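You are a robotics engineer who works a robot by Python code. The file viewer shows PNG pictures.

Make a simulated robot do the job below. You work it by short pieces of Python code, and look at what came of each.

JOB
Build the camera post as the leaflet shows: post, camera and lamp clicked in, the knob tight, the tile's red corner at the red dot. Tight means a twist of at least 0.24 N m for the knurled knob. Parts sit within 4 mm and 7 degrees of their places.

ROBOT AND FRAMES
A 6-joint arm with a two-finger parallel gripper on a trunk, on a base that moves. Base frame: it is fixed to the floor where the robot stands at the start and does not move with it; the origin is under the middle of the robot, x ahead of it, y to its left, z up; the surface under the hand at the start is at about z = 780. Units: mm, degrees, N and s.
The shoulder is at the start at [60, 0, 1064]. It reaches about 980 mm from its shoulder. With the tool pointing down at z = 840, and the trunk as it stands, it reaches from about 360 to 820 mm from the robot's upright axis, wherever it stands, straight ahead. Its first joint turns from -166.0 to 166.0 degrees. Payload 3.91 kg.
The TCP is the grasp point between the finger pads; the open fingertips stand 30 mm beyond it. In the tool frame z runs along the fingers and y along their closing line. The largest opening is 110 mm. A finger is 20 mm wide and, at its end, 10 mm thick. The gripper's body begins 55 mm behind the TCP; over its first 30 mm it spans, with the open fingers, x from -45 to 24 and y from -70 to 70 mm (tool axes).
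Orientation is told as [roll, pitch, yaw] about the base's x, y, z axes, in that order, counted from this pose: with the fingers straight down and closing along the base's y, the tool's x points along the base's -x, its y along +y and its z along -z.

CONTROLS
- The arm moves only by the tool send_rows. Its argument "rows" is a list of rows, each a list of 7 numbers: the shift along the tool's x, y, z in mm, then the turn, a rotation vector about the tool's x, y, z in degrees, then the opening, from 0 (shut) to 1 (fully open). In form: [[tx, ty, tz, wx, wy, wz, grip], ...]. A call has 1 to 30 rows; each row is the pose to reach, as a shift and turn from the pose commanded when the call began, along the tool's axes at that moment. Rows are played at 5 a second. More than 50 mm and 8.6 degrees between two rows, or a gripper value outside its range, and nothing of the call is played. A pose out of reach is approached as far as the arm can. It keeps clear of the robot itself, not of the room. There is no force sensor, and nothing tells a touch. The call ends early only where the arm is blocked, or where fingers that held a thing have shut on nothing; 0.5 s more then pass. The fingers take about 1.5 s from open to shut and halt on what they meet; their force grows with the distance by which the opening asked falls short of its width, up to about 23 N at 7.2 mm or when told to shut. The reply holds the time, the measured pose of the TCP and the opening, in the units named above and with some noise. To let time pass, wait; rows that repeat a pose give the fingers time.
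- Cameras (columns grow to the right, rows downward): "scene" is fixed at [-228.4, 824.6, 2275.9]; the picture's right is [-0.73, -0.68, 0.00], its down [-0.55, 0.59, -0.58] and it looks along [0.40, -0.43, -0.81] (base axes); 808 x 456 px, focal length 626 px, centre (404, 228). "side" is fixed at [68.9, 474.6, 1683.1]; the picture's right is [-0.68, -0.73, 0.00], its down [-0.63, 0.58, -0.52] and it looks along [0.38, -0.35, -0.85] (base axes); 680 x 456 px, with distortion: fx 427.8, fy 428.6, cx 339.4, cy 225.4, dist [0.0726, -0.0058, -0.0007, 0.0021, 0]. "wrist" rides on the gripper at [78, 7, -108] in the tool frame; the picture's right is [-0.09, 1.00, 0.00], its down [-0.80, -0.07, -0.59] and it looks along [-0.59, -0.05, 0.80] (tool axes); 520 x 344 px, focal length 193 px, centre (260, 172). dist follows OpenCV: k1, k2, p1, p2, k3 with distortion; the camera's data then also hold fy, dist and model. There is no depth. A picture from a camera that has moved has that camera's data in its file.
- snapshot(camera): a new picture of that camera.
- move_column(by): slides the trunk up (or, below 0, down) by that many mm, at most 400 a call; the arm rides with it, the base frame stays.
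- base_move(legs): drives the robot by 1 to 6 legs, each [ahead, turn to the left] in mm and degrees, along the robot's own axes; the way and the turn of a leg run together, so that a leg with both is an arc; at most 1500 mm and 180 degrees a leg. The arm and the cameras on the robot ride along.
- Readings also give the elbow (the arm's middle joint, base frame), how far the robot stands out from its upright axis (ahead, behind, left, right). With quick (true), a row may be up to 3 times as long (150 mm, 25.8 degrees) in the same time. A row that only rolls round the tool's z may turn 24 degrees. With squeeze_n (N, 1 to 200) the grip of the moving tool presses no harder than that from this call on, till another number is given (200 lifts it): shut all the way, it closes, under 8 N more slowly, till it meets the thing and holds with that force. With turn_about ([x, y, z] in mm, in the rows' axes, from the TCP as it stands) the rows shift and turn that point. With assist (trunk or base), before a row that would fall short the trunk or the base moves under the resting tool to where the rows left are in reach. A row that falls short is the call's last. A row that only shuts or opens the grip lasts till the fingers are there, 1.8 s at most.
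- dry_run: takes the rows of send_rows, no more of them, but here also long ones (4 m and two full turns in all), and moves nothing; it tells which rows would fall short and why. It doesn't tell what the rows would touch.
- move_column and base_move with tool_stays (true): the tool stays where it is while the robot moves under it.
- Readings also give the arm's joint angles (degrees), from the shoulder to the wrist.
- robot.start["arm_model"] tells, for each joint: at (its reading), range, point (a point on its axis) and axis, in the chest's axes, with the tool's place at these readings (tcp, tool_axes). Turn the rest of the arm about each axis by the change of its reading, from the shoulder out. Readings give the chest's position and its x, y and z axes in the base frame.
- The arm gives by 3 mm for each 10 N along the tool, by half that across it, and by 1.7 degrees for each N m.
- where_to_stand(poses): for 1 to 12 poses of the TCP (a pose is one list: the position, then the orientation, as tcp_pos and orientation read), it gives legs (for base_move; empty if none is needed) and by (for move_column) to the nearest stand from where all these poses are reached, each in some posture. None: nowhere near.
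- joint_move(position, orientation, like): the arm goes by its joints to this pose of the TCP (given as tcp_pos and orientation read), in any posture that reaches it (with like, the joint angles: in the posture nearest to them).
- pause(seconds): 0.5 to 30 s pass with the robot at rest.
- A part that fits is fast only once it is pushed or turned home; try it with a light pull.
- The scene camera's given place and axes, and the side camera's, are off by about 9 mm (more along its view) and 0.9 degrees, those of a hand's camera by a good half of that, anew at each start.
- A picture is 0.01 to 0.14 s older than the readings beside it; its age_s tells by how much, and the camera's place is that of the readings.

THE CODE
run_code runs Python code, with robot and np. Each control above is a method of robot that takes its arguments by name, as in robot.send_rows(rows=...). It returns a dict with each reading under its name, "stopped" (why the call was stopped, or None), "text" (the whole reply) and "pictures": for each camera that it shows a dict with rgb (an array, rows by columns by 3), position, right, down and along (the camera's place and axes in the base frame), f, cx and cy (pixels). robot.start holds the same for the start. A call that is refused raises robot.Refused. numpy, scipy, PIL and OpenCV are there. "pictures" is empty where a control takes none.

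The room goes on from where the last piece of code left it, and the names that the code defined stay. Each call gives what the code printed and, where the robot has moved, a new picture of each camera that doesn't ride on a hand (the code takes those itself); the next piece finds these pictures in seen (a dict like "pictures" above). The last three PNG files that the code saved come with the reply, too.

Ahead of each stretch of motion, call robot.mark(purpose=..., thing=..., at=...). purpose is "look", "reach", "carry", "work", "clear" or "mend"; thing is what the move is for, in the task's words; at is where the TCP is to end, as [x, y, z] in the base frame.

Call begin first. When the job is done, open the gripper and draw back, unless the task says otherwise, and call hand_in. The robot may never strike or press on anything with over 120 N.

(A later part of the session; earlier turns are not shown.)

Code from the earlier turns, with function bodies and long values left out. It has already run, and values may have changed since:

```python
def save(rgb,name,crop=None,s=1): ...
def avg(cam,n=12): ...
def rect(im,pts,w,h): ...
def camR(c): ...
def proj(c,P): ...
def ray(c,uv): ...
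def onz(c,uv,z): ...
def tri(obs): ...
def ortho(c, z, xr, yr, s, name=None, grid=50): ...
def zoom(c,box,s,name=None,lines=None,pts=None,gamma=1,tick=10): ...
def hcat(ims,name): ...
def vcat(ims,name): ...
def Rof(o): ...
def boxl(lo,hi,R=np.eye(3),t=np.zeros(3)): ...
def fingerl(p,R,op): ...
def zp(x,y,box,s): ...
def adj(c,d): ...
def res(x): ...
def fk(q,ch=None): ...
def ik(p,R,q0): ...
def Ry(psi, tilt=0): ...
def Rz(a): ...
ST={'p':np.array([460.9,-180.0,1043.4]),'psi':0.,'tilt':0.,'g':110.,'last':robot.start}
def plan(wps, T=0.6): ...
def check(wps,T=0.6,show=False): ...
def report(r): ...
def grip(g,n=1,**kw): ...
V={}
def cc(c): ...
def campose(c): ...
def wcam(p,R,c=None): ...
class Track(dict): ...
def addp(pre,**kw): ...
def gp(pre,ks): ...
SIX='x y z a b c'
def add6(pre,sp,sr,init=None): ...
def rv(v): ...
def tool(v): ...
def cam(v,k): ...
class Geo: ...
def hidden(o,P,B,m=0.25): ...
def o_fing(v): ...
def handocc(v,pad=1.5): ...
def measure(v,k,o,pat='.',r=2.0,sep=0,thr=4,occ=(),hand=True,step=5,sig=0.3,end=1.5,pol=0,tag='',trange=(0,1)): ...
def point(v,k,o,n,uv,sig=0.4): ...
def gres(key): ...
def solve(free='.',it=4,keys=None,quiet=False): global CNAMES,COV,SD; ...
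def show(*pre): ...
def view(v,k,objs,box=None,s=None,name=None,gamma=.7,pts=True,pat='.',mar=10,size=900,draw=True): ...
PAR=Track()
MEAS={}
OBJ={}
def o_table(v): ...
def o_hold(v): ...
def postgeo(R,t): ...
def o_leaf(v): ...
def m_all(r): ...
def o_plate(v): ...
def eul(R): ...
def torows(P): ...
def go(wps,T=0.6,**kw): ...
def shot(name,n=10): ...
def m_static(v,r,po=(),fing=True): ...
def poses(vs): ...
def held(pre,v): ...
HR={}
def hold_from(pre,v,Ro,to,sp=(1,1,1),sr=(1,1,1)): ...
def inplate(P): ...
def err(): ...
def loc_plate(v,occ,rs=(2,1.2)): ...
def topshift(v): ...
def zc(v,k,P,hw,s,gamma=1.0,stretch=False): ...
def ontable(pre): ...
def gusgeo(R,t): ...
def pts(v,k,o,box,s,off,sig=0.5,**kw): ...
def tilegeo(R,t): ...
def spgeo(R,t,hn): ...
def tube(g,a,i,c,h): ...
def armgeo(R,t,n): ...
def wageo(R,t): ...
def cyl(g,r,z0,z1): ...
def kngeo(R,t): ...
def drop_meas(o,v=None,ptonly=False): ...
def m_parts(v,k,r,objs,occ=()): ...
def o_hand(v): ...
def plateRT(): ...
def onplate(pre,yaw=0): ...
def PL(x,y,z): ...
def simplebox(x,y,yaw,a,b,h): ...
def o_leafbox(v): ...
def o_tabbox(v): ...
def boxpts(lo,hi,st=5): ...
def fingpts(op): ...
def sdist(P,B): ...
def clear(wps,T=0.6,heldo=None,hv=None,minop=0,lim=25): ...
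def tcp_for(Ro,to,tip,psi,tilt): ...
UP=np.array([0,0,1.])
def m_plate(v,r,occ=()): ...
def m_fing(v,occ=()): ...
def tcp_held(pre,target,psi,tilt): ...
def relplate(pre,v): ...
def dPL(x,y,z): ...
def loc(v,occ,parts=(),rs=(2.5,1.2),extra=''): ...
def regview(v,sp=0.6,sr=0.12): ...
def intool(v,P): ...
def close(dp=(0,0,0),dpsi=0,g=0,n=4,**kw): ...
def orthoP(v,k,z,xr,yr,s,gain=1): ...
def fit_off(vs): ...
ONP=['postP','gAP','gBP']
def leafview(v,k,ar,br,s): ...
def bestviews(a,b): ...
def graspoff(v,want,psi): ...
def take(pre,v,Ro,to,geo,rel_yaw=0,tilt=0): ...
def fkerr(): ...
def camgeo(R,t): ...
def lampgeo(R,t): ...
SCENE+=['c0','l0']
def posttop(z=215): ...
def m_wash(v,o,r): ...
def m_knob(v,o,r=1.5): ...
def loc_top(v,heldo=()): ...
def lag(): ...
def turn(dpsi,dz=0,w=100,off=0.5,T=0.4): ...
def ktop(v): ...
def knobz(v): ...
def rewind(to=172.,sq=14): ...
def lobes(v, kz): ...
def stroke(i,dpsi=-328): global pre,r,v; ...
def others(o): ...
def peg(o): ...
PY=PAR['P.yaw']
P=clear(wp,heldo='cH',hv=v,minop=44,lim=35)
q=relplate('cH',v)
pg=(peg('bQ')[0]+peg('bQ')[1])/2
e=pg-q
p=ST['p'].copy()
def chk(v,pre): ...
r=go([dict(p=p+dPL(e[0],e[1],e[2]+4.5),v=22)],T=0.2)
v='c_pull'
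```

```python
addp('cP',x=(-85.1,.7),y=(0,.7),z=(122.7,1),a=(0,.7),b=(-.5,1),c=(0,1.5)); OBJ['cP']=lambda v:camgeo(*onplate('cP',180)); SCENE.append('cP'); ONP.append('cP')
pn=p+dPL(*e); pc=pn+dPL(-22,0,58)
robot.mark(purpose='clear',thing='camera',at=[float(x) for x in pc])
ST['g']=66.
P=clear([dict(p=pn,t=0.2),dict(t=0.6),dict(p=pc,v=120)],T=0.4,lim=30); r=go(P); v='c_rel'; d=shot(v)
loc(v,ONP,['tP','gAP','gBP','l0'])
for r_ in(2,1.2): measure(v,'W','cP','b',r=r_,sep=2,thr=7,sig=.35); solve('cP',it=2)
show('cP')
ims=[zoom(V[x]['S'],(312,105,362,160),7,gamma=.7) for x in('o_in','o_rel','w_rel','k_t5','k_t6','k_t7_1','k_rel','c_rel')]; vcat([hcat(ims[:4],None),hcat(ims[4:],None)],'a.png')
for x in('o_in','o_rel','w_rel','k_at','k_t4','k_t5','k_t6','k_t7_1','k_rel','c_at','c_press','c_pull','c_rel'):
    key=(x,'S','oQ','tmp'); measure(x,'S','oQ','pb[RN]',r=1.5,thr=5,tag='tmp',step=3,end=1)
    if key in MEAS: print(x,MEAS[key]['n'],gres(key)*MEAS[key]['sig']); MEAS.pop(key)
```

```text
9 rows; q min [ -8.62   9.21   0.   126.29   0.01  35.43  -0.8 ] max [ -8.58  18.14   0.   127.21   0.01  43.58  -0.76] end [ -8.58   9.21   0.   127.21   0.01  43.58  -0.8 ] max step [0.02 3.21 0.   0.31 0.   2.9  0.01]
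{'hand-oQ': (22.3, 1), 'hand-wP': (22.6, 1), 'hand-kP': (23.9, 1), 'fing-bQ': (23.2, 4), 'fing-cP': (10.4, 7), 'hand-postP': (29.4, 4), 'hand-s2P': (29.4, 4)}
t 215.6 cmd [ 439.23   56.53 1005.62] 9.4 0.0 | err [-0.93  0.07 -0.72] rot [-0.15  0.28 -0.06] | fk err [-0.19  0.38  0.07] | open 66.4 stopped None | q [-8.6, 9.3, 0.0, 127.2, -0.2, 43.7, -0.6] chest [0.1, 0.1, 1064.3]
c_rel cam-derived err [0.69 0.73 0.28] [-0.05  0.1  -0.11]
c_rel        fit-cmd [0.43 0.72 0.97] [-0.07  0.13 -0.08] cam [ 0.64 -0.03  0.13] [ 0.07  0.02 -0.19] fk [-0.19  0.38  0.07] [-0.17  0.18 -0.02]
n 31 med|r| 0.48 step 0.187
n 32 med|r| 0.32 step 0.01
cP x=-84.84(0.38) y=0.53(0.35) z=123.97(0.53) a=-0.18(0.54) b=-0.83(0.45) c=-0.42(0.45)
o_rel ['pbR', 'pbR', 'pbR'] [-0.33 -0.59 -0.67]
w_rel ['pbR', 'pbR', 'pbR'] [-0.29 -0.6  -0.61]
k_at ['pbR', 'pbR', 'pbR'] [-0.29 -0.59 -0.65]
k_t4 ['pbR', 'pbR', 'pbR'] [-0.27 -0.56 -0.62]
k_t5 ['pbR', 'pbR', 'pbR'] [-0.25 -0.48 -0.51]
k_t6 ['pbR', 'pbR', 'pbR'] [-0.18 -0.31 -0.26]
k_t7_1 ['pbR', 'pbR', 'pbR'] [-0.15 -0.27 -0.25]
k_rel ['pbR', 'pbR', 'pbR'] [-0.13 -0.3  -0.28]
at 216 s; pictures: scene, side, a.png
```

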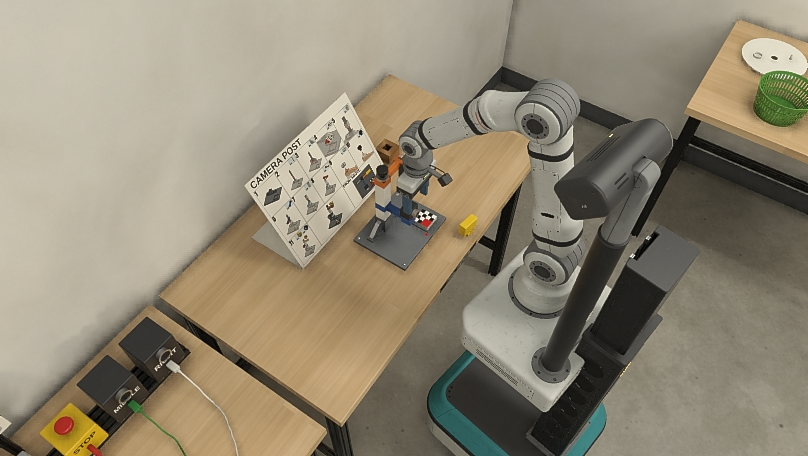

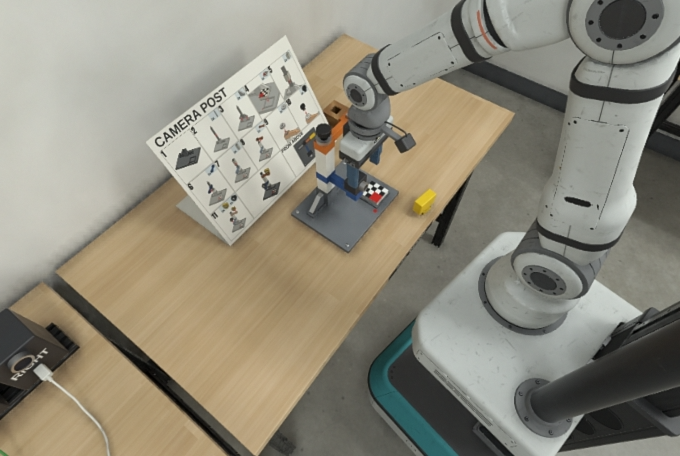

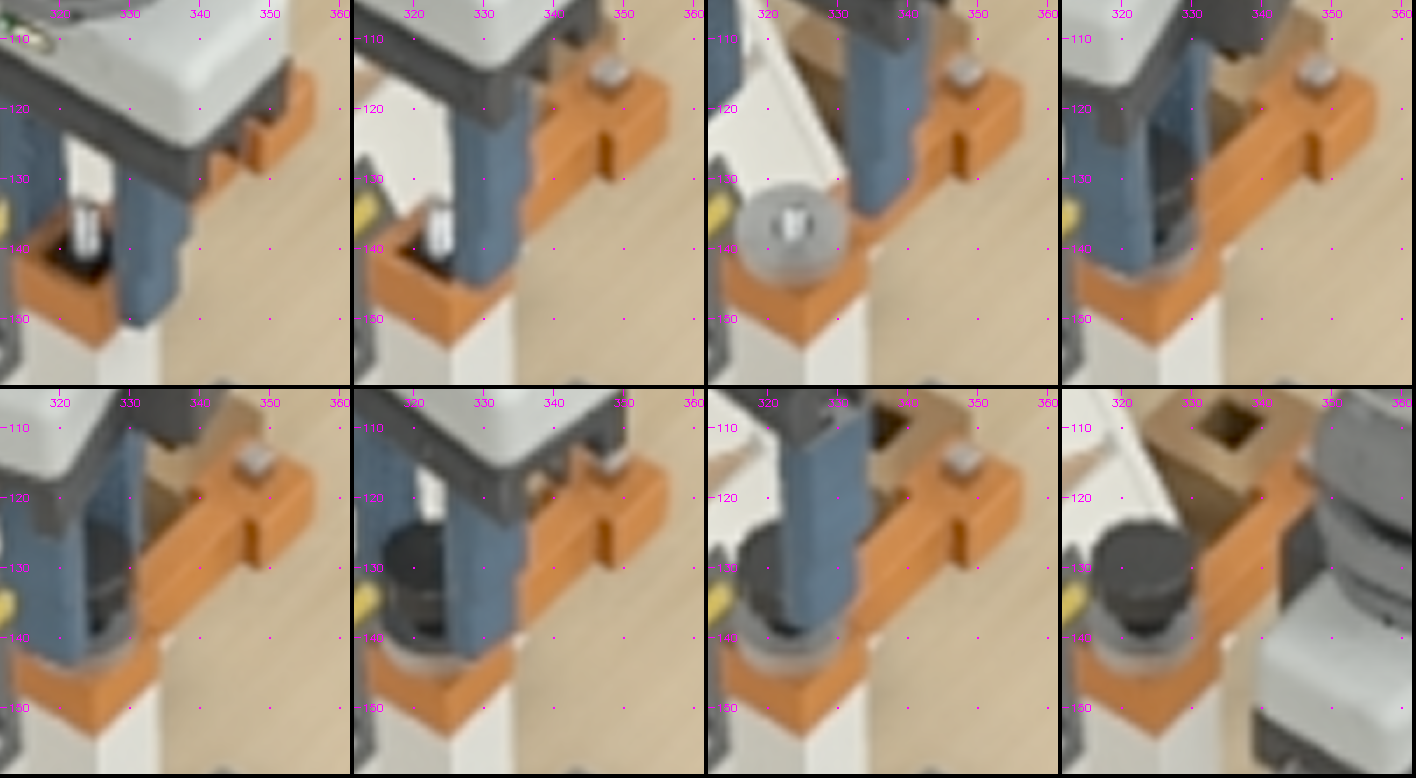

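```python
solve(it=1); show('l0','lm','oQ','T'); PY=PAR['P.yaw']
pgo=(peg('oQ')[0]+peg('oQ')[1])/2
for LT in(0,-10,-18):
    psi=PAR['l0.yaw']; pLm=tcp_for(Rz(psi),ontable('l0')[1],[np.sin(np.radians(LT))*16,0,18],psi,LT); print(LT,pLm)
    P=clear([dict(p=ST['p']+dPL(-25,-35,0),v=170,g=74),dict(p=pLm+UP*60,psi=psi,tilt=LT,g=78),dict(p=pLm,v=80)],lim=35)
    print(robot.dry_run(rows=torows(np.vstack([P[::2],P[-1:],[np.r_[pLm+UP*200,-60,LT,0]],[np.r_[tcp_for(Rz(PY-180),PL(*pgo),[0,0,18],PY-180,LT),PY-180,LT,0]]])))['text'])
    keep=dict(ST); ST.update(p=pLm,psi=psi,tilt=LT,g=55.,last={'joint angles':list(ik(pLm,Ry(psi,LT),[16,30,0,135,0,15,-16])[0])})
    clear([dict(p=pLm+UP*60),dict(p=tcp_for(Rz(PY-180),PL(*(pgo+[-30,-40,40])),[0,0,18],PY-180,LT),psi=PY-180),dict(p=tcp_for(Rz(PY-180),PL(*pgo),[0,0,18],PY-180,LT))],lim=35); ST.update(keep)
```

```text
n 12087 med|r| 0.4 step 1.549
l0 x=359.79(0.28) y=-85.47(0.14) yaw=-0.21(0.10)
lm d=10.79(0.03) w=27.44(0.04) H=50.20(0.16) f=14.23(0.22) fh=9.96(0.19) ox=0.28(0.24)
oQ x=-0.27(0.22) y=0.19(0.25) z=204.04(0.48) a=1.40(0.43) b=-0.08(0.55) c=0.27(0.19)
T z=780.46(0.19) yaw=9.58(0.06) x=397.35(0.51) y=-527.70(0.42) d=609.98(30.00) w=1090.00(60.00)
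0 [359.79 -85.47 828.46]
13 rows; q min [ -7.91   7.53   0.   127.71   0.01   7.39 -15.59] max [ 15.78  28.96   0.   143.88   0.02  43.44  -1.46] end [ 15.78  28.96   0.   143.65   0.02   7.39 -15.59] max step [4.22 3.21 0.   3.24 0.   5.43 2.44]
{'fing-cP': (23.0, 4), 'fing-l0': (11.6, 13), 'fing-table_': (18.0, 13)}
every row is in reach
28 rows; q min [  1.12  12.     0.   103.88   0.01   8.56 -15.59] max [ 15.78  27.7    0.   143.84   0.01  59.3  169.51] end [  1.12  19.49   0.   103.88   0.01  56.63 169.51] max step [1.84 3.96 0.   2.15 0.   4.42 8.39]
{'fing-table_': (20.3, 1), 'fing-l0': (-0.0, 2), 'fing-oQ': (16.9, 28), 'fing-kP': (29.1, 28), 'fing-wP': (31.6, 28)}
-10 [362.23 -85.48 828.  ]
13 rows; q min [ -7.91   7.99   0.   127.71  -6.7   20.92  -9.51] max [ 14.1   31.36   0.   137.84   0.01  43.44  -1.46] end [ 14.1   31.36   0.   137.57  -6.7   20.92  -7.43] max step [3.82 3.64 0.   2.32 1.24 2.72 2.24]
{'fing-cP': (23.1, 4), 'fing-l0': (11.6, 13), 'fing-table_': (16.3, 13)}
every row is in reach
28 rows; q min [  2.05   9.39   0.   111.55  -6.4   21.95  -8.35] max [ 15.5   30.22   0.   137.77  13.94  48.12 166.71] end [  2.05  14.71   0.   111.55   2.84  43.97 166.71] max step [2.2  3.52 0.   1.5  2.28 4.03 9.88]
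{'fing-table_': (18.5, 1), 'fing-l0': (-0.1, 3), 'fing-oQ': (15.4, 28), 'fing-kP': (29.0, 28), 'fing-wP': (31.4, 28)}
-18 [364.12 -85.48 826.99]
13 rows; q min [ -7.91   8.14   0.   127.71  -7.63  31.03  -7.74] max [ 13.02  34.19   0.   133.54   0.01  43.44  -1.46] end [ 13.02  34.19   0.   132.59  -7.63  31.03  -5.65] max step [3.65 4.29 0.   1.76 1.47 2.17 2.13]
{'fing-cP': (23.0, 4), 'fing-l0': (11.6, 13), 'fing-table_': (14.9, 13)}
every row is in reach
28 rows; q min [  2.89   6.46   0.   117.57  -7.43  31.96  -6.36] max [ 18.86  33.13   0.   132.86  25.08  50.83 162.63] end [  2.89  11.44   0.   117.57   6.82  33.56 162.63] max step [ 2.53  3.26  0.    1.32  3.57  3.73 11.45]
{'fing-table_': (17.2, 1), 'fing-l0': (-0.3, 3), 'fing-oQ': (14.0, 28), 'fing-kP': (29.0, 28), 'fing-wP': (31.3, 28)}
at 216 s; pictures: scene, side
```

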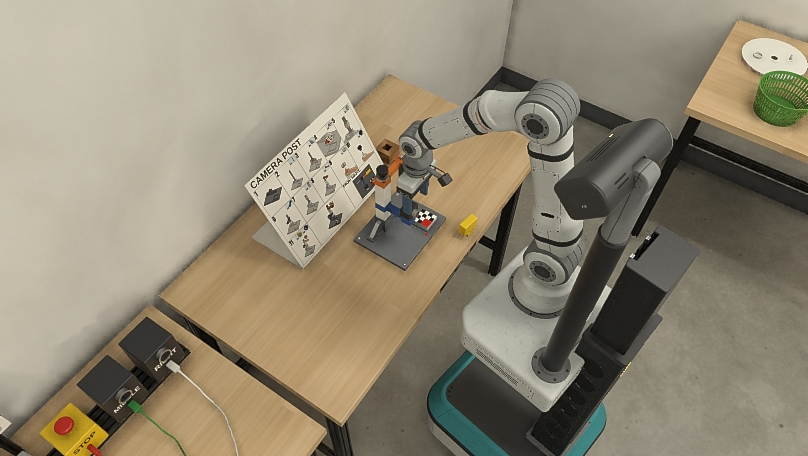

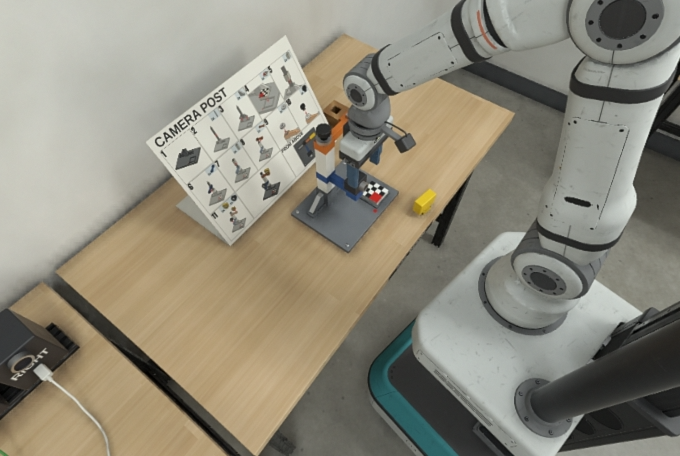

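```python
import inspect
print(ST, SCENE, ONP)
LT=-10; psi=PAR['l0.yaw']; PY=PAR['P.yaw']; pLm=tcp_for(Rz(psi),ontable('l0')[1],[np.sin(np.radians(LT))*16,0,18],psi,LT)
print(pLm,psi,PY)
P=clear([dict(p=ST['p']+dPL(-25,-35,0),v=170,g=74),dict(p=pLm+UP*60,psi=psi,tilt=LT,g=78),dict(p=pLm,v=80)])
```

```text
{'p': array([ 439.23,   56.53, 1005.62]), 'psi': 9.36415997435082, 'tilt': 0.0, 'g': 66.0, 'last': {'stopped': None, 'text': "clock: 215.6\ntcp_pos: [438.3, 56.6, 1004.9]\norientation: [-0.1, 0.3, 9.3]\nopening: 66.4\njoint angles: [-8.6, 9.3, 0.0, 127.2, -0.2, 43.7, -0.6]\nelbow: [161.4, 14.9, 1452.5]\njoints allow a turn about the tool's z of: [170.0, -170.0]\ntrunk travel left (down, up): [-489.0, 121.0]\nrobot x, y, heading: [1.8, -2.5, 0.2]\nstands out: [492.0, 260.0, 263.0, 263.0]\nchest position: [0.1, 0.1, 1064.3]\nchest axes: [[1.0, 0.0, 0.0], [0.0, 1.0, 0.0], [0.0, 0.0, 1.0]]", 'clock': 215.6, 'tcp_pos': [438.3, 56.6, 1004.9], 'orientation': [-0.1, 0.3, 9.3], 'opening': 66.4, 'joint angles': [-8.6, 9.3, 0.0, 127.2, -0.2, 43.7, -0.6], 'elbow': [161.4, 14.9, 1452.5], "joints allow a turn about the tool's z of": [170.0, -170.0], 'trunk travel left (down, up)': [-489.0, 121.0], 'robot x, y, heading': [1.8, -2.5, 0.2], 'stands out': [492.0, 260.0, 263.0, 263.0], 'chest position': [0.1, 0.1, 1064.3], 'chest axes': [[1.0, 0.0, 0.0], [0.0, 1.0, 0.0], [0.0, 0.0, 1.0]], 'pictures': {}}, 'Rc': None} ['postP', 'plate', 'hold', 'leaf_', 'table_', 'gBP', 'gAP', 'tP', 's1P', 'l0', 'bQ', 's2P', 'oQ', 'wP', 'kP', 'cP'] ['postP', 'gAP', 'gBP', 'tP', 's1P', 'bQ', 's2P', 'oQ', 'wP', 'kP', 'cP']
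[362.23 -85.48 828.  ] -0.20683740704241382 9.364942488002537
13 rows; q min [ -7.91   7.99   0.   127.71  -6.7   20.92  -9.51] max [ 14.1   31.36   0.   137.84   0.01  43.44  -1.46] end [ 14.1   31.36   0.   137.57  -6.7   20.92  -7.43] max step [3.82 3.64 0.   2.32 1.24 2.72 2.24]
{'fing-cP': (23.1, 4), 'fing-l0': (11.6, 13), 'fing-table_': (16.3, 13)}
at 216 s; pictures: none, as the robot has not moved
```

```python
robot.mark(purpose='reach',thing='lamp',at=[float(x) for x in pLm])
r=go(P)
d=shot('L1')
loc('L1',ONP,['l0'],rs=(3,2,1.2))
print(graspoff('L1',pLm,psi))
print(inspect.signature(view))
view('L1','W',['l0'],None,2,'l1.png')
```

```text
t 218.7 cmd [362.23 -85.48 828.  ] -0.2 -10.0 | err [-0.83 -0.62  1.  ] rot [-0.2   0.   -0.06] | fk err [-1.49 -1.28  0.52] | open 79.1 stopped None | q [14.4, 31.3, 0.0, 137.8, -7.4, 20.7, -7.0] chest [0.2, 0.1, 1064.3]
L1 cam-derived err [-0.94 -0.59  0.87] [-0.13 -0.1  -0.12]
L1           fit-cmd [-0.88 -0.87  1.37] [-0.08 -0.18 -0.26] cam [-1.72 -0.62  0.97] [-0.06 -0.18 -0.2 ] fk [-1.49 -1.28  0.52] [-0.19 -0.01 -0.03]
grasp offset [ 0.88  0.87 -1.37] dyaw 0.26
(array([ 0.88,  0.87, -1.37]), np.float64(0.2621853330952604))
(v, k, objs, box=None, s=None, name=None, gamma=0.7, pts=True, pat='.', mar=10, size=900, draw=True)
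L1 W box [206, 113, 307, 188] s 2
at 219 s; pictures: scene, side, l1.png
```

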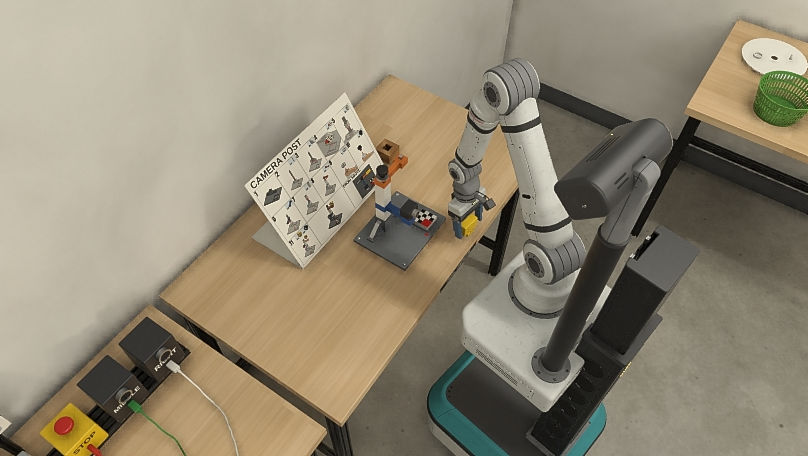

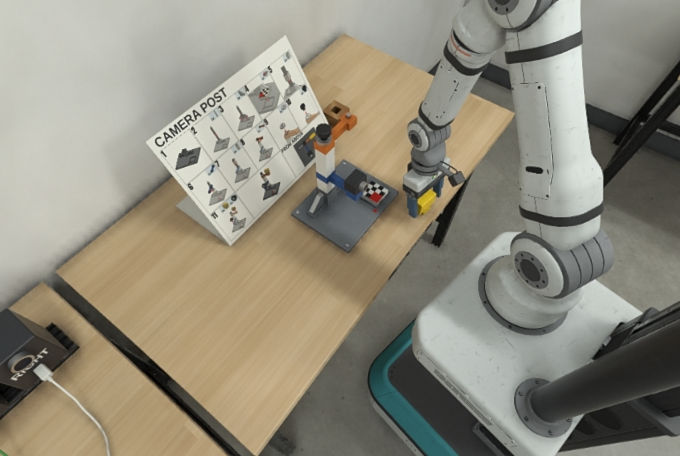

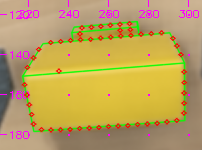

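```python
view('L1','W',['l0'],[0,0,520,344],2,'l1.png',draw=False)
show('l')
```

```text
L1 W box [0, 0, 520, 344] s 2
l
at 219 s; pictures: l1.png
```

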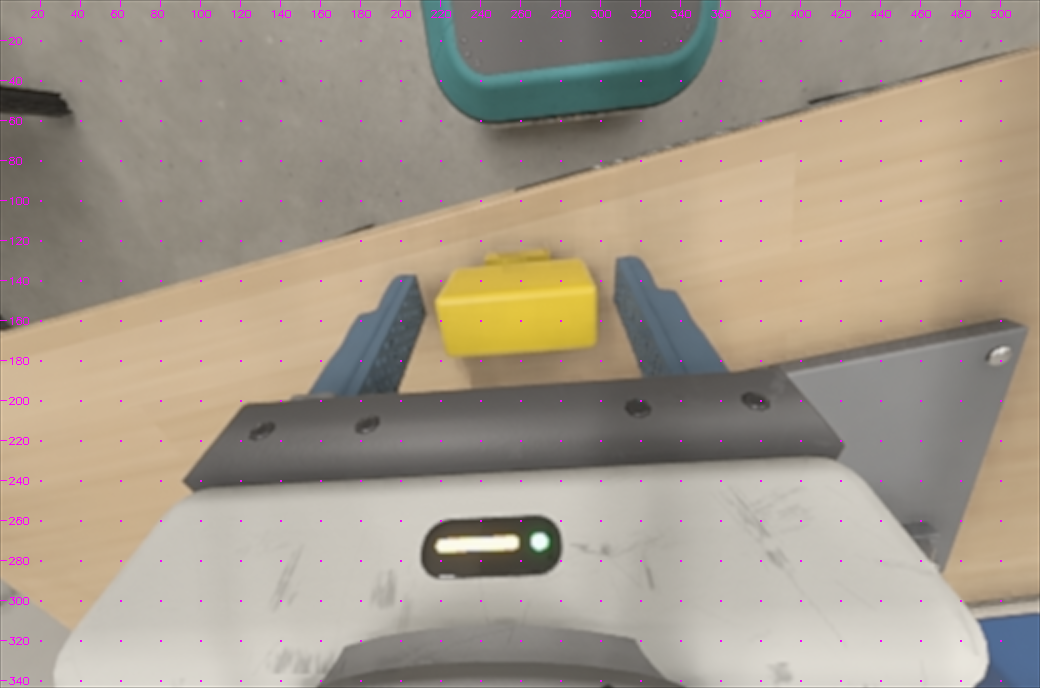

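```python
r=grip(0,n=2)
d=shot('L2')
loc('L2',ONP+['l0'],[],rs=(2.5,1.2))
take('lH','L2',*ontable('l0'),lampgeo,0,LT)
SCENE.remove('l0')
view('L2','W',['lH'],None,6,'l2.png')
pgo=(peg('oQ')[0]+peg('oQ')[1])/2; print(pgo, peg('oQ'))
PS=PY-180
W=[dict(p=ST['p']+UP*60,v=110),dict(p=tcp_held('lH',PL(*(pgo+[-30,-40,40])),PS,LT),psi=PS),dict(p=tcp_held('lH',PL(*(pgo+[0,0,33])),PS,LT),v=80),dict(p=tcp_held('lH',PL(*(pgo+[0,0,15])),PS,LT),v=40)]
P=clear(W,heldo='lH',hv='L2',minop=55)
print(np.round(P,1))
```

```text
t 219.8 cmd [362.23 -85.48 828.  ] -0.2 -10.0 | err [-0.63 -0.62  0.6 ] rot [-0.2   0.1  -0.06] | fk err [-0.79 -0.89  0.1 ] | open 55.2 stopped None | q [14.3, 31.4, 0.0, 137.7, -7.4, 20.7, -6.9] chest [0.2, 0.1, 1064.3]
L2 cam-derived err [-0.24 -0.35  0.45] [-0.14 -0.09 -0.12]
L2           fit-cmd [ 0.15 -0.38  0.63] [-0.13 -0.11 -0.14] cam [-1.47 -0.65  0.55] [-0.07 -0.16 -0.2 ] fk [-0.79 -0.89  0.1 ] [-0.21 -0.01 -0.03]
lH x=-5.36(0.21) y=-0.22(0.28) z=45.29(0.42) a=0.10(0.33) b=-1.38(0.17) c=0.18(0.21)
origin [359.88 -86.17 783.1 ]
L2 W box [203, 113, 306, 188] s 6
[  0.1  -85.11 222.89] (array([  0.1 , -85.3 , 222.89]), array([  0.1 , -84.92, 222.9 ]))
33 rows; q min [  2.01   9.82   0.   109.29  -6.53  21.48  -8.75] max [ 15.45  30.73   0.   137.83  13.95  48.86 166.94] end [  2.01  14.11   0.   110.09   2.74  46.02 166.89] max step [1.75 2.95 0.   1.59 2.22 3.31 9.92]
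{'fing-table_': (17.5, 1), 'held-table_': (2.9, 1), 'held-oQ': (7.2, 33)}
[[ 362.2  -85.5  831.7   -0.2  -10.     0. ]
 [ 362.2  -85.5  842.5   -0.2  -10.     0. ]
 [ 362.3  -85.5  860.3   -0.3  -10.     0. ]
 [ 364.2  -85.1  878.8   -2.2  -10.     0. ]
 [ 368.7  -84.3  893.4   -6.7  -10.     0. ]
 [ 375.8  -83.1  903.9  -13.7  -10.     0. ]
 [ 383.6  -81.7  913.2  -21.6  -10.     0. ]
 [ 391.5  -80.3  922.4  -29.4  -10.     0. ]
 [ 399.3  -78.9  931.7  -37.3  -10.     0. ]
 [ 407.2  -77.6  940.9  -45.1  -10.     0. ]
 [ 415.1  -76.2  950.2  -53.   -10.     0. ]
 [ 422.9  -74.8  959.4  -60.8  -10.     0. ]
 [ 430.8  -73.4  968.7  -68.7  -10.     0. ]
 [ 438.7  -72.   977.9  -76.5  -10.     0. ]
 [ 446.5  -70.6  987.2  -84.4  -10.     0. ]
 [ 454.4  -69.3  996.4  -92.2  -10.     0. ]
 [ 462.3  -67.9 1005.7 -100.1  -10.     0. ]
 [ 470.1  -66.5 1014.9 -107.9  -10.     0. ]
 [ 478.   -65.1 1024.2 -115.8  -10.     0. ]
 [ 485.8  -63.7 1033.5 -123.6  -10.     0. ]
 [ 493.7  -62.4 1042.7 -131.5  -10.     0. ]
 [ 501.6  -61.  1052.  -139.3  -10.     0. ]
 [ 509.4  -59.6 1061.2 -147.2  -10.     0. ]
 [ 517.3  -58.2 1070.5 -155.   -10.     0. ]
 [ 525.1  -56.2 1079.2 -162.5  -10.     0. ]
 [ 532.8  -50.7 1084.6 -167.7  -10.     0. ]
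 [ 540.2  -41.  1086.2 -170.3  -10.     0. ]
 [ 547.3  -28.  1084.4 -170.6  -10.     0. ]
 [ 552.5  -17.9 1080.7 -170.6  -10.     0. ]
 [ 555.4  -12.3 1075.2 -170.6  -10.     0. ]
 [ 556.   -11.1 1069.2 -170.6  -10.     0. ]
 [ 556.   -11.1 1065.2 -170.6  -10.     0. ]
 [ 556.   -11.1 1063.9 -170.6  -10.     0. ]]
at 220 s; pictures: scene, side, l2.png
```

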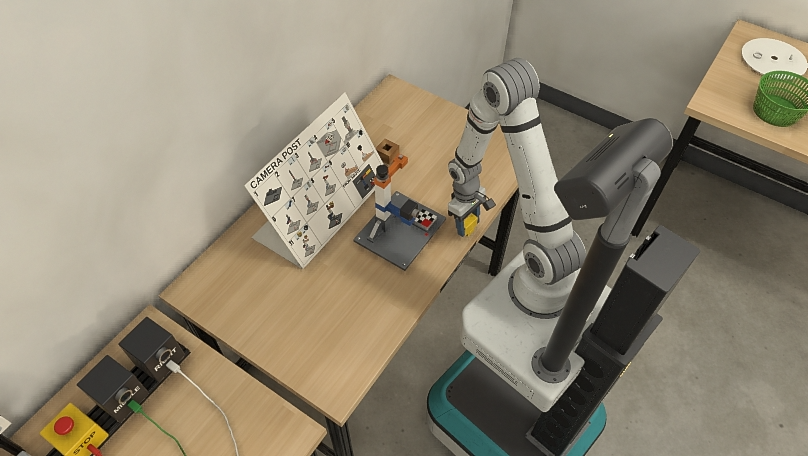

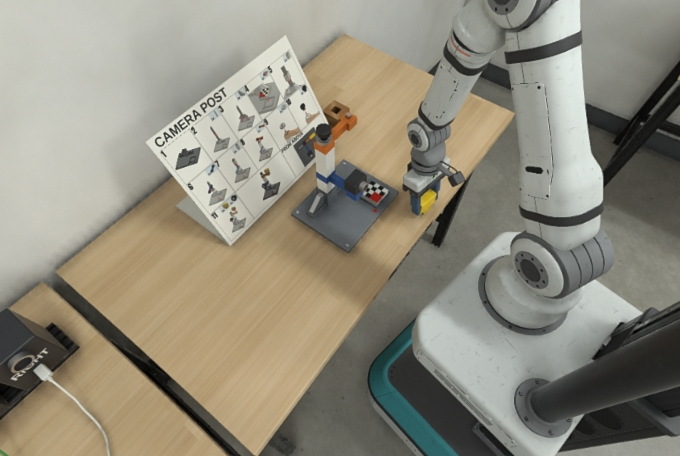

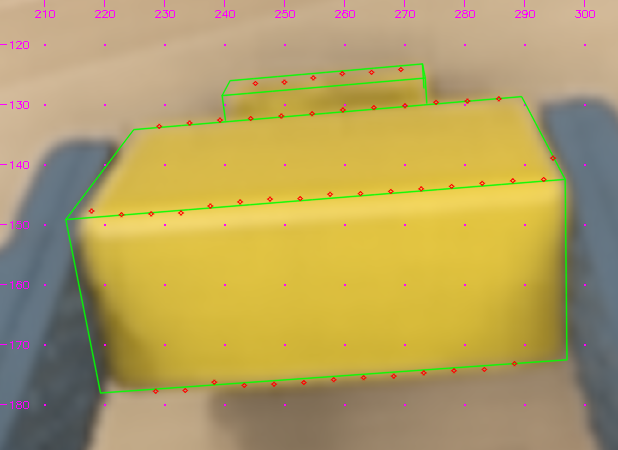

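```python
view('L1','W',['l0'],[203,113,306,188],8,'a.png')
view('L2','W',['l0'],[203,113,306,188],8,'b.png',pts=False)
view('L2','W',['l0'],[203,113,306,188],8,'c.png',draw=False)
show('lm'); show('l0'); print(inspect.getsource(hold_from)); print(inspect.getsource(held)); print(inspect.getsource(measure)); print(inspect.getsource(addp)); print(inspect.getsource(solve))
```

```text
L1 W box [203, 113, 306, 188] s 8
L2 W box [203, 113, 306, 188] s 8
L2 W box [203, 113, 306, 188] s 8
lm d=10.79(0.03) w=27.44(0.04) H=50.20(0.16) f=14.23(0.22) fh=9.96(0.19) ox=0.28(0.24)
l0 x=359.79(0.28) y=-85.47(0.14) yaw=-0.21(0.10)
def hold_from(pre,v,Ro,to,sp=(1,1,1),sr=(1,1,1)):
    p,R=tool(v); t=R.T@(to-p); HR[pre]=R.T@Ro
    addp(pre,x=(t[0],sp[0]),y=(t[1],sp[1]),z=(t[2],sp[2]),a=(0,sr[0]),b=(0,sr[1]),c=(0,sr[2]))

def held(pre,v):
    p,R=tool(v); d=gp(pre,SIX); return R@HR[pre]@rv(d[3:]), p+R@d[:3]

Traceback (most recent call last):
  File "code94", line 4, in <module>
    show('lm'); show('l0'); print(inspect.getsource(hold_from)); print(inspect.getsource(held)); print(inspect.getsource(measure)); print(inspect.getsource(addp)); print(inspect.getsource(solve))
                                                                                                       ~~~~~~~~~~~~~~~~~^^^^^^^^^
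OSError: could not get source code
at 220 s; pictures: a.png, b.png, c.png
```

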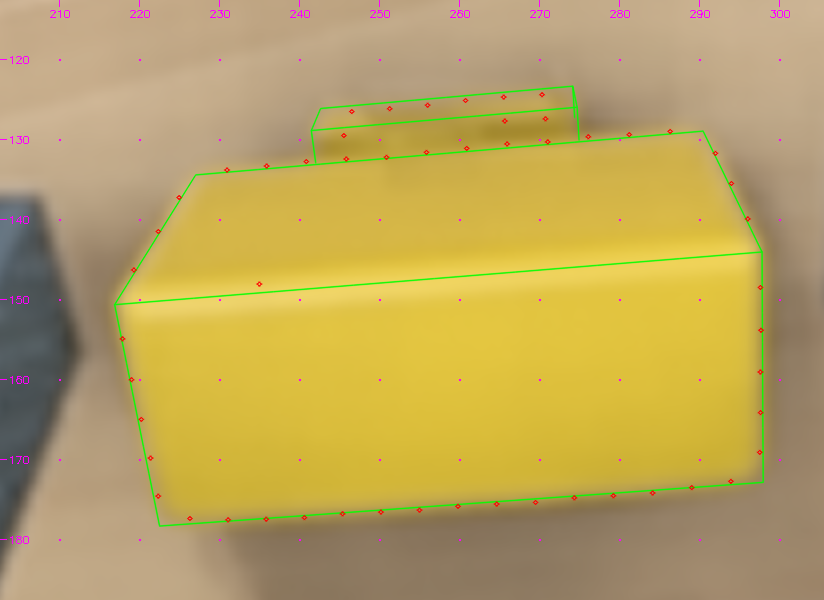

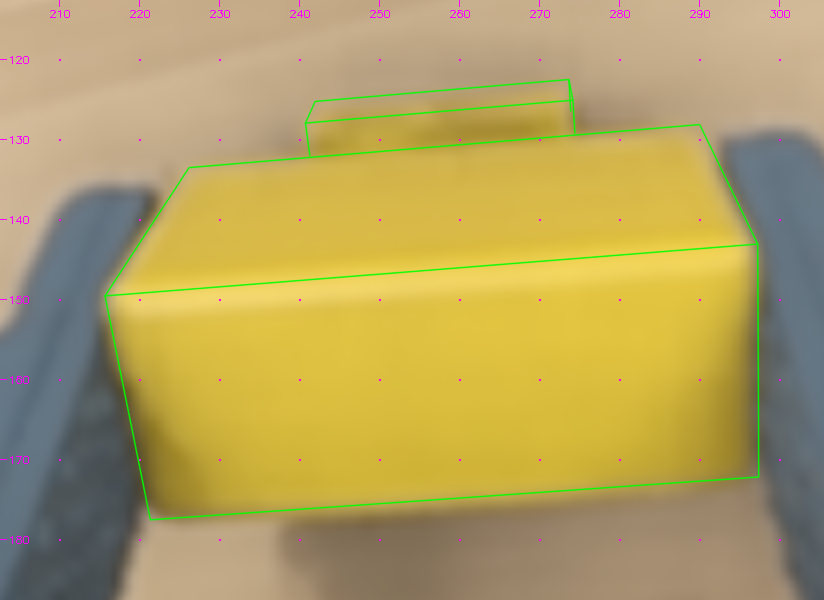

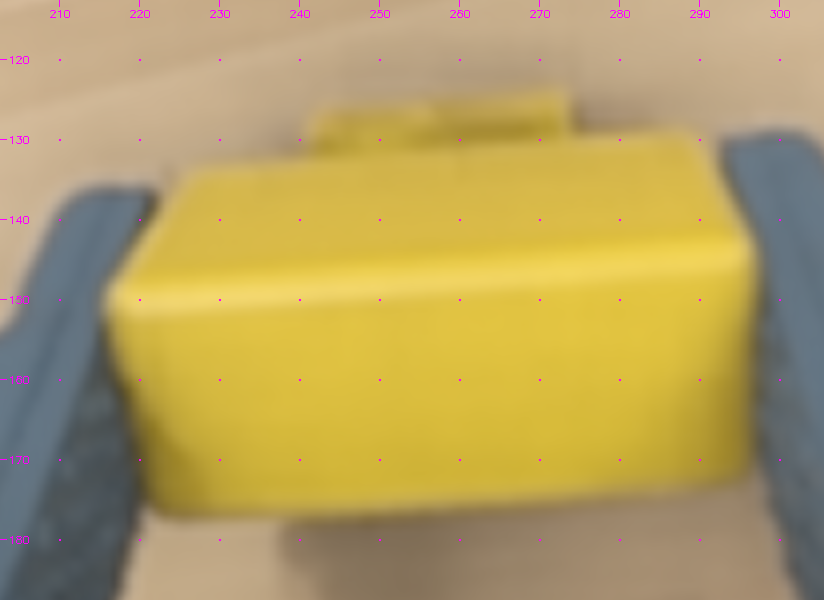

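```python
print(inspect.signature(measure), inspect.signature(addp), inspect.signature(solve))
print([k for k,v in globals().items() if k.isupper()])
g=OBJ['lH']('L2'); print(g.__dict__.keys())
for k,v in g.__dict__.items():
    if isinstance(v,list) and len(v): print(k,len(v),v[0])
    if isinstance(v,dict): print(k,list(v.keys()))
```

```text
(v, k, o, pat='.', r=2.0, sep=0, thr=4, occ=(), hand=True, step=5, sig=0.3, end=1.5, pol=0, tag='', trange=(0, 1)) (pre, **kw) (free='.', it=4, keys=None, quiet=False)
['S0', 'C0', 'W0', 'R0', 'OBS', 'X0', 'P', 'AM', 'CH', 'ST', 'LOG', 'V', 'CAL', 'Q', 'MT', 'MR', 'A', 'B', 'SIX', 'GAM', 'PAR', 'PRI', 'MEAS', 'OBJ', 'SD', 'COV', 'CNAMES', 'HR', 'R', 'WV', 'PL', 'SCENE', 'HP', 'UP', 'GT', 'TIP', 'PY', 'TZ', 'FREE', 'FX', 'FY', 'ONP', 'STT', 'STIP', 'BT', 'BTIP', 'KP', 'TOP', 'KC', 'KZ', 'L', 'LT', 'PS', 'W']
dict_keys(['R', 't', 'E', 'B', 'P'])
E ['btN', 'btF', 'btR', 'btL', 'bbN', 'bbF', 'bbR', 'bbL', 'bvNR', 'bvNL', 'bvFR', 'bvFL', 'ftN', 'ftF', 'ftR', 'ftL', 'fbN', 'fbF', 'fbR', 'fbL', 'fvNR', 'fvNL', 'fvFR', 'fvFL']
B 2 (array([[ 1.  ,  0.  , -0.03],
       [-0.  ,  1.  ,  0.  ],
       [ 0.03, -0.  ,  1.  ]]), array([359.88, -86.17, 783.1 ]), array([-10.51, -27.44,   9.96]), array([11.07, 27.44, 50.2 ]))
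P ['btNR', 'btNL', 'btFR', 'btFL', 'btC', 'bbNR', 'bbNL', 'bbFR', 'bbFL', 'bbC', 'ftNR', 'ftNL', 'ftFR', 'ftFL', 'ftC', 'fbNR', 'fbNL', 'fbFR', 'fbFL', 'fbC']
at 220 s; pictures: none, as the robot has not moved
```

```python
print([k for k in MEAS if 'lH' in str(k)])
for k in [k for k in MEAS if 'lH' in str(k)]: del MEAS[k]
hold_from('lH','L2',*ontable('l0'),(.7,1,.4),(.3,.3,.3)); HR['lH']=Ry(0,LT).T@Rz(0); print(gp('lH',SIX)); 
p_,R_=tool('L2'); t_=R_.T@(ontable('l0')[1]-p_); print(t_)
for n_,x_ in zip('xyzabc',np.r_[t_,0,0,0]): PAR['lH.'+n_]=x_
for r_ in (1.5,1.2):
    measure('L2','W','lH','btF|btR|btL|bbN|bv|fbN|fv',r=r_,sep=1.5,thr=6,sig=.35,hand=False); solve('lH',it=2,quiet=True)
show('lH'); print(held('lH','L2')[1])
view('L2','W',['lH'],[203,113,306,188],8,'b.png')
show('cH')
```

```text
[('L2', 'W', 'lH', '')]
[-5.73  0.49 47.9   0.    0.    0.  ]
[-5.73  0.49 47.9 ]
lH x=-6.17(0.15) y=0.22(0.19) z=47.92(0.24) a=0.12(0.25) b=0.35(0.19) c=-0.09(0.19)
[360.22 -85.74 780.36]
L2 W box [203, 113, 306, 188] s 8
cH x=0.44(0.23) y=-0.10(0.17) z=44.05(0.31) a=-0.43(0.29) b=0.47(0.23) c=0.55(0.21)
at 220 s; pictures: b.png
```

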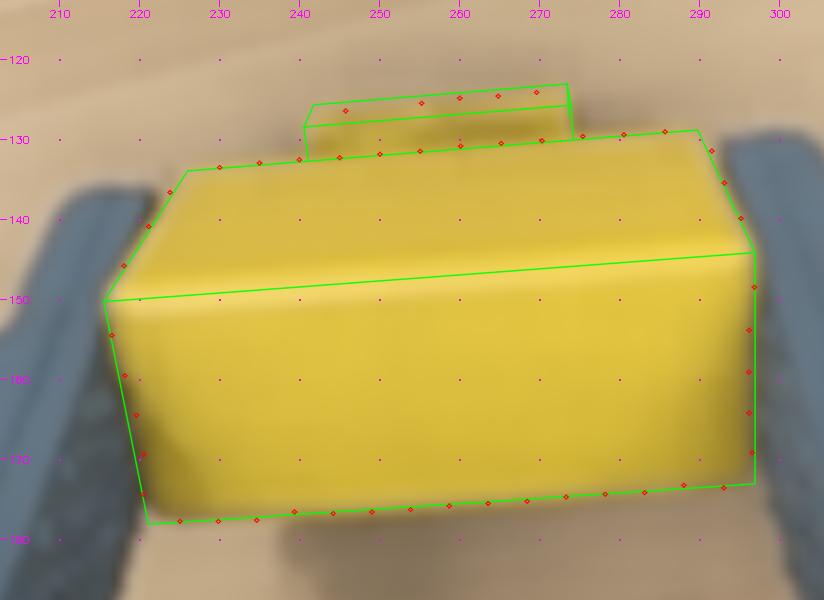

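```python
T_=lambda o:tcp_held('lH',PL(*(pgo+np.array(o,float))),PS,LT)
W=[dict(p=ST['p']+UP*35,v=90),dict(p=T_([-28,-20,38]),psi=PS+12,w=41.5),dict(p=T_([0,0,33]),psi=PS,v=70),dict(p=T_([0,0,15]),v=40)]
P=clear(W,heldo='lH',hv='L2',minop=55,lim=45)
print(np.round(P,1)); print(robot.dry_run(rows=torows(P[:30]))['text'])
```

```text
29 rows; q min [  1.95   9.97   0.   109.06  -6.56  21.38  -7.99] max [ 14.31  30.84   0.   137.72  13.99  49.36 167.04] end [  1.95  13.96   0.   109.84   2.7   46.43 166.99] max step [ 1.5   2.17  0.    1.77  2.6   2.91 10.36]
{'fing-table_': (17.3, 1), 'held-table_': (0.2, 1), 'fing-oQ': (30.9, 29), 'held-oQ': (7.2, 29), 'fing-kP': (32.3, 28), 'held-kP': (42.5, 28), 'fing-wP': (36.9, 29), 'held-wP': (43.0, 29)}
[[ 362.2  -85.5  831.1   -0.2  -10.     0. ]
 [ 362.2  -85.5  840.    -0.2  -10.     0. ]
 [ 363.9  -85.   853.6   -1.7  -10.     0. ]
 [ 368.4  -83.6  868.4   -5.9  -10.     0. ]
 [ 375.8  -81.4  881.1  -12.9  -10.     0. ]
 [ 384.6  -78.8  892.9  -21.1  -10.     0. ]
 [ 393.4  -76.2  904.6  -29.3  -10.     0. ]
 [ 402.2  -73.6  916.4  -37.5  -10.     0. ]
 [ 411.   -70.9  928.2  -45.8  -10.     0. ]
 [ 419.8  -68.3  939.9  -54.   -10.     0. ]
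 [ 428.6  -65.7  951.7  -62.2  -10.     0. ]
 [ 437.5  -63.1  963.5  -70.4  -10.     0. ]
 [ 446.3  -60.4  975.2  -78.7  -10.     0. ]
 [ 455.1  -57.8  987.   -86.9  -10.     0. ]
 [ 463.9  -55.2  998.7  -95.1  -10.     0. ]
 [ 472.7  -52.6 1010.5 -103.3  -10.     0. ]
 [ 481.5  -49.9 1022.3 -111.6  -10.     0. ]
 [ 490.3  -47.3 1034.  -119.8  -10.     0. ]
 [ 499.1  -44.7 1045.8 -128.   -10.     0. ]
 [ 507.9  -42.1 1057.6 -136.2  -10.     0. ]
 [ 516.8  -39.4 1069.3 -144.5  -10.     0. ]
 [ 525.7  -36.1 1079.7 -152.3  -10.     0. ]
 [ 534.9  -30.4 1085.5 -159.1  -10.     0. ]
 [ 544.2  -22.6 1086.8 -164.6  -10.     0. ]
 [ 551.4  -15.5 1083.4 -168.2  -10.     0. ]
 [ 555.4  -11.5 1078.  -170.2  -10.     0. ]
 [ 556.3  -10.6 1071.9 -170.6  -10.     0. ]
 [ 556.3  -10.6 1068.  -170.6  -10.     0. ]
 [ 556.3  -10.6 1066.6 -170.6  -10.     0. ]]
every row is in reach
at 220 s; pictures: scene, side
```

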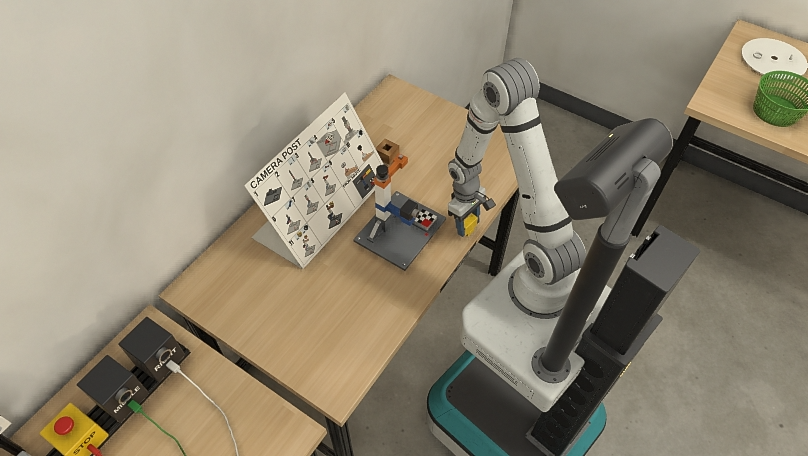

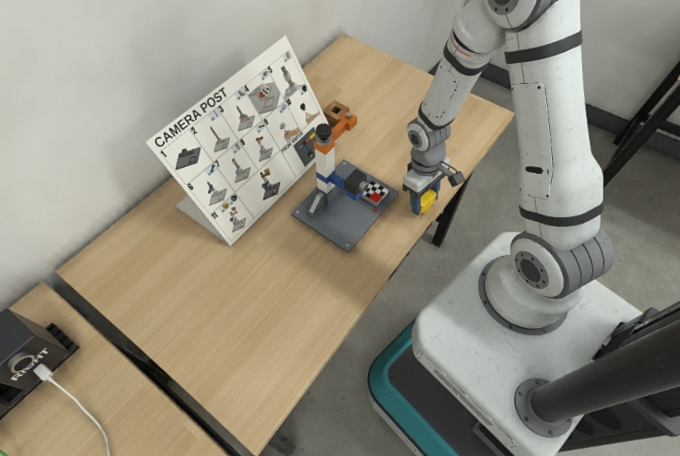

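```python
robot.mark(purpose='carry',thing='lamp',at=[float(x) for x in T_([0,0,0])])
r=go(P)
d=shot('L3')
loc('L3',ONP+['lH'],['tP','gAP','gBP'],rs=(3,2,1.2))
view('L3','W',['lH','oQ','kP','cP','plate','tP'],[0,0,520,344],2,'a.png')
view('L3','W',['lH','oQ'],[150,80,330,200],5,'b.png')
view('L3','W',['lH','oQ'],[150,80,330,200],5,'c.png',draw=False)
```

```text
t 225.9 cmd [ 556.31  -10.61 1066.62] -170.6 -10.0 | err [1.99 0.51 0.28] rot [-0.23  0.16  0.2 ] | fk err [1.11 0.17 0.17] | open 55.2 stopped None | q [2.0, 14.1, 0.0, 109.7, 2.6, 46.5, 166.7] chest [0.4, 0.2, 1064.3]
L3 cam-derived err [1.66 0.52 0.55] [-0.23  0.09  0.17]
L3           fit-cmd [1.77 0.56 0.86] [-0.22  0.12  0.14] cam [ 0.36 -0.31  0.68] [-0.33  0.1   0.05] fk [1.11 0.17 0.17] [-0.13  0.07  0.29]
L3 W box [0, 0, 520, 344] s 2
L3 W box [150, 80, 330, 200] s 5
L3 W box [150, 80, 330, 200] s 5
at 226 s; pictures: scene, side, a.png, b.png, c.png
```

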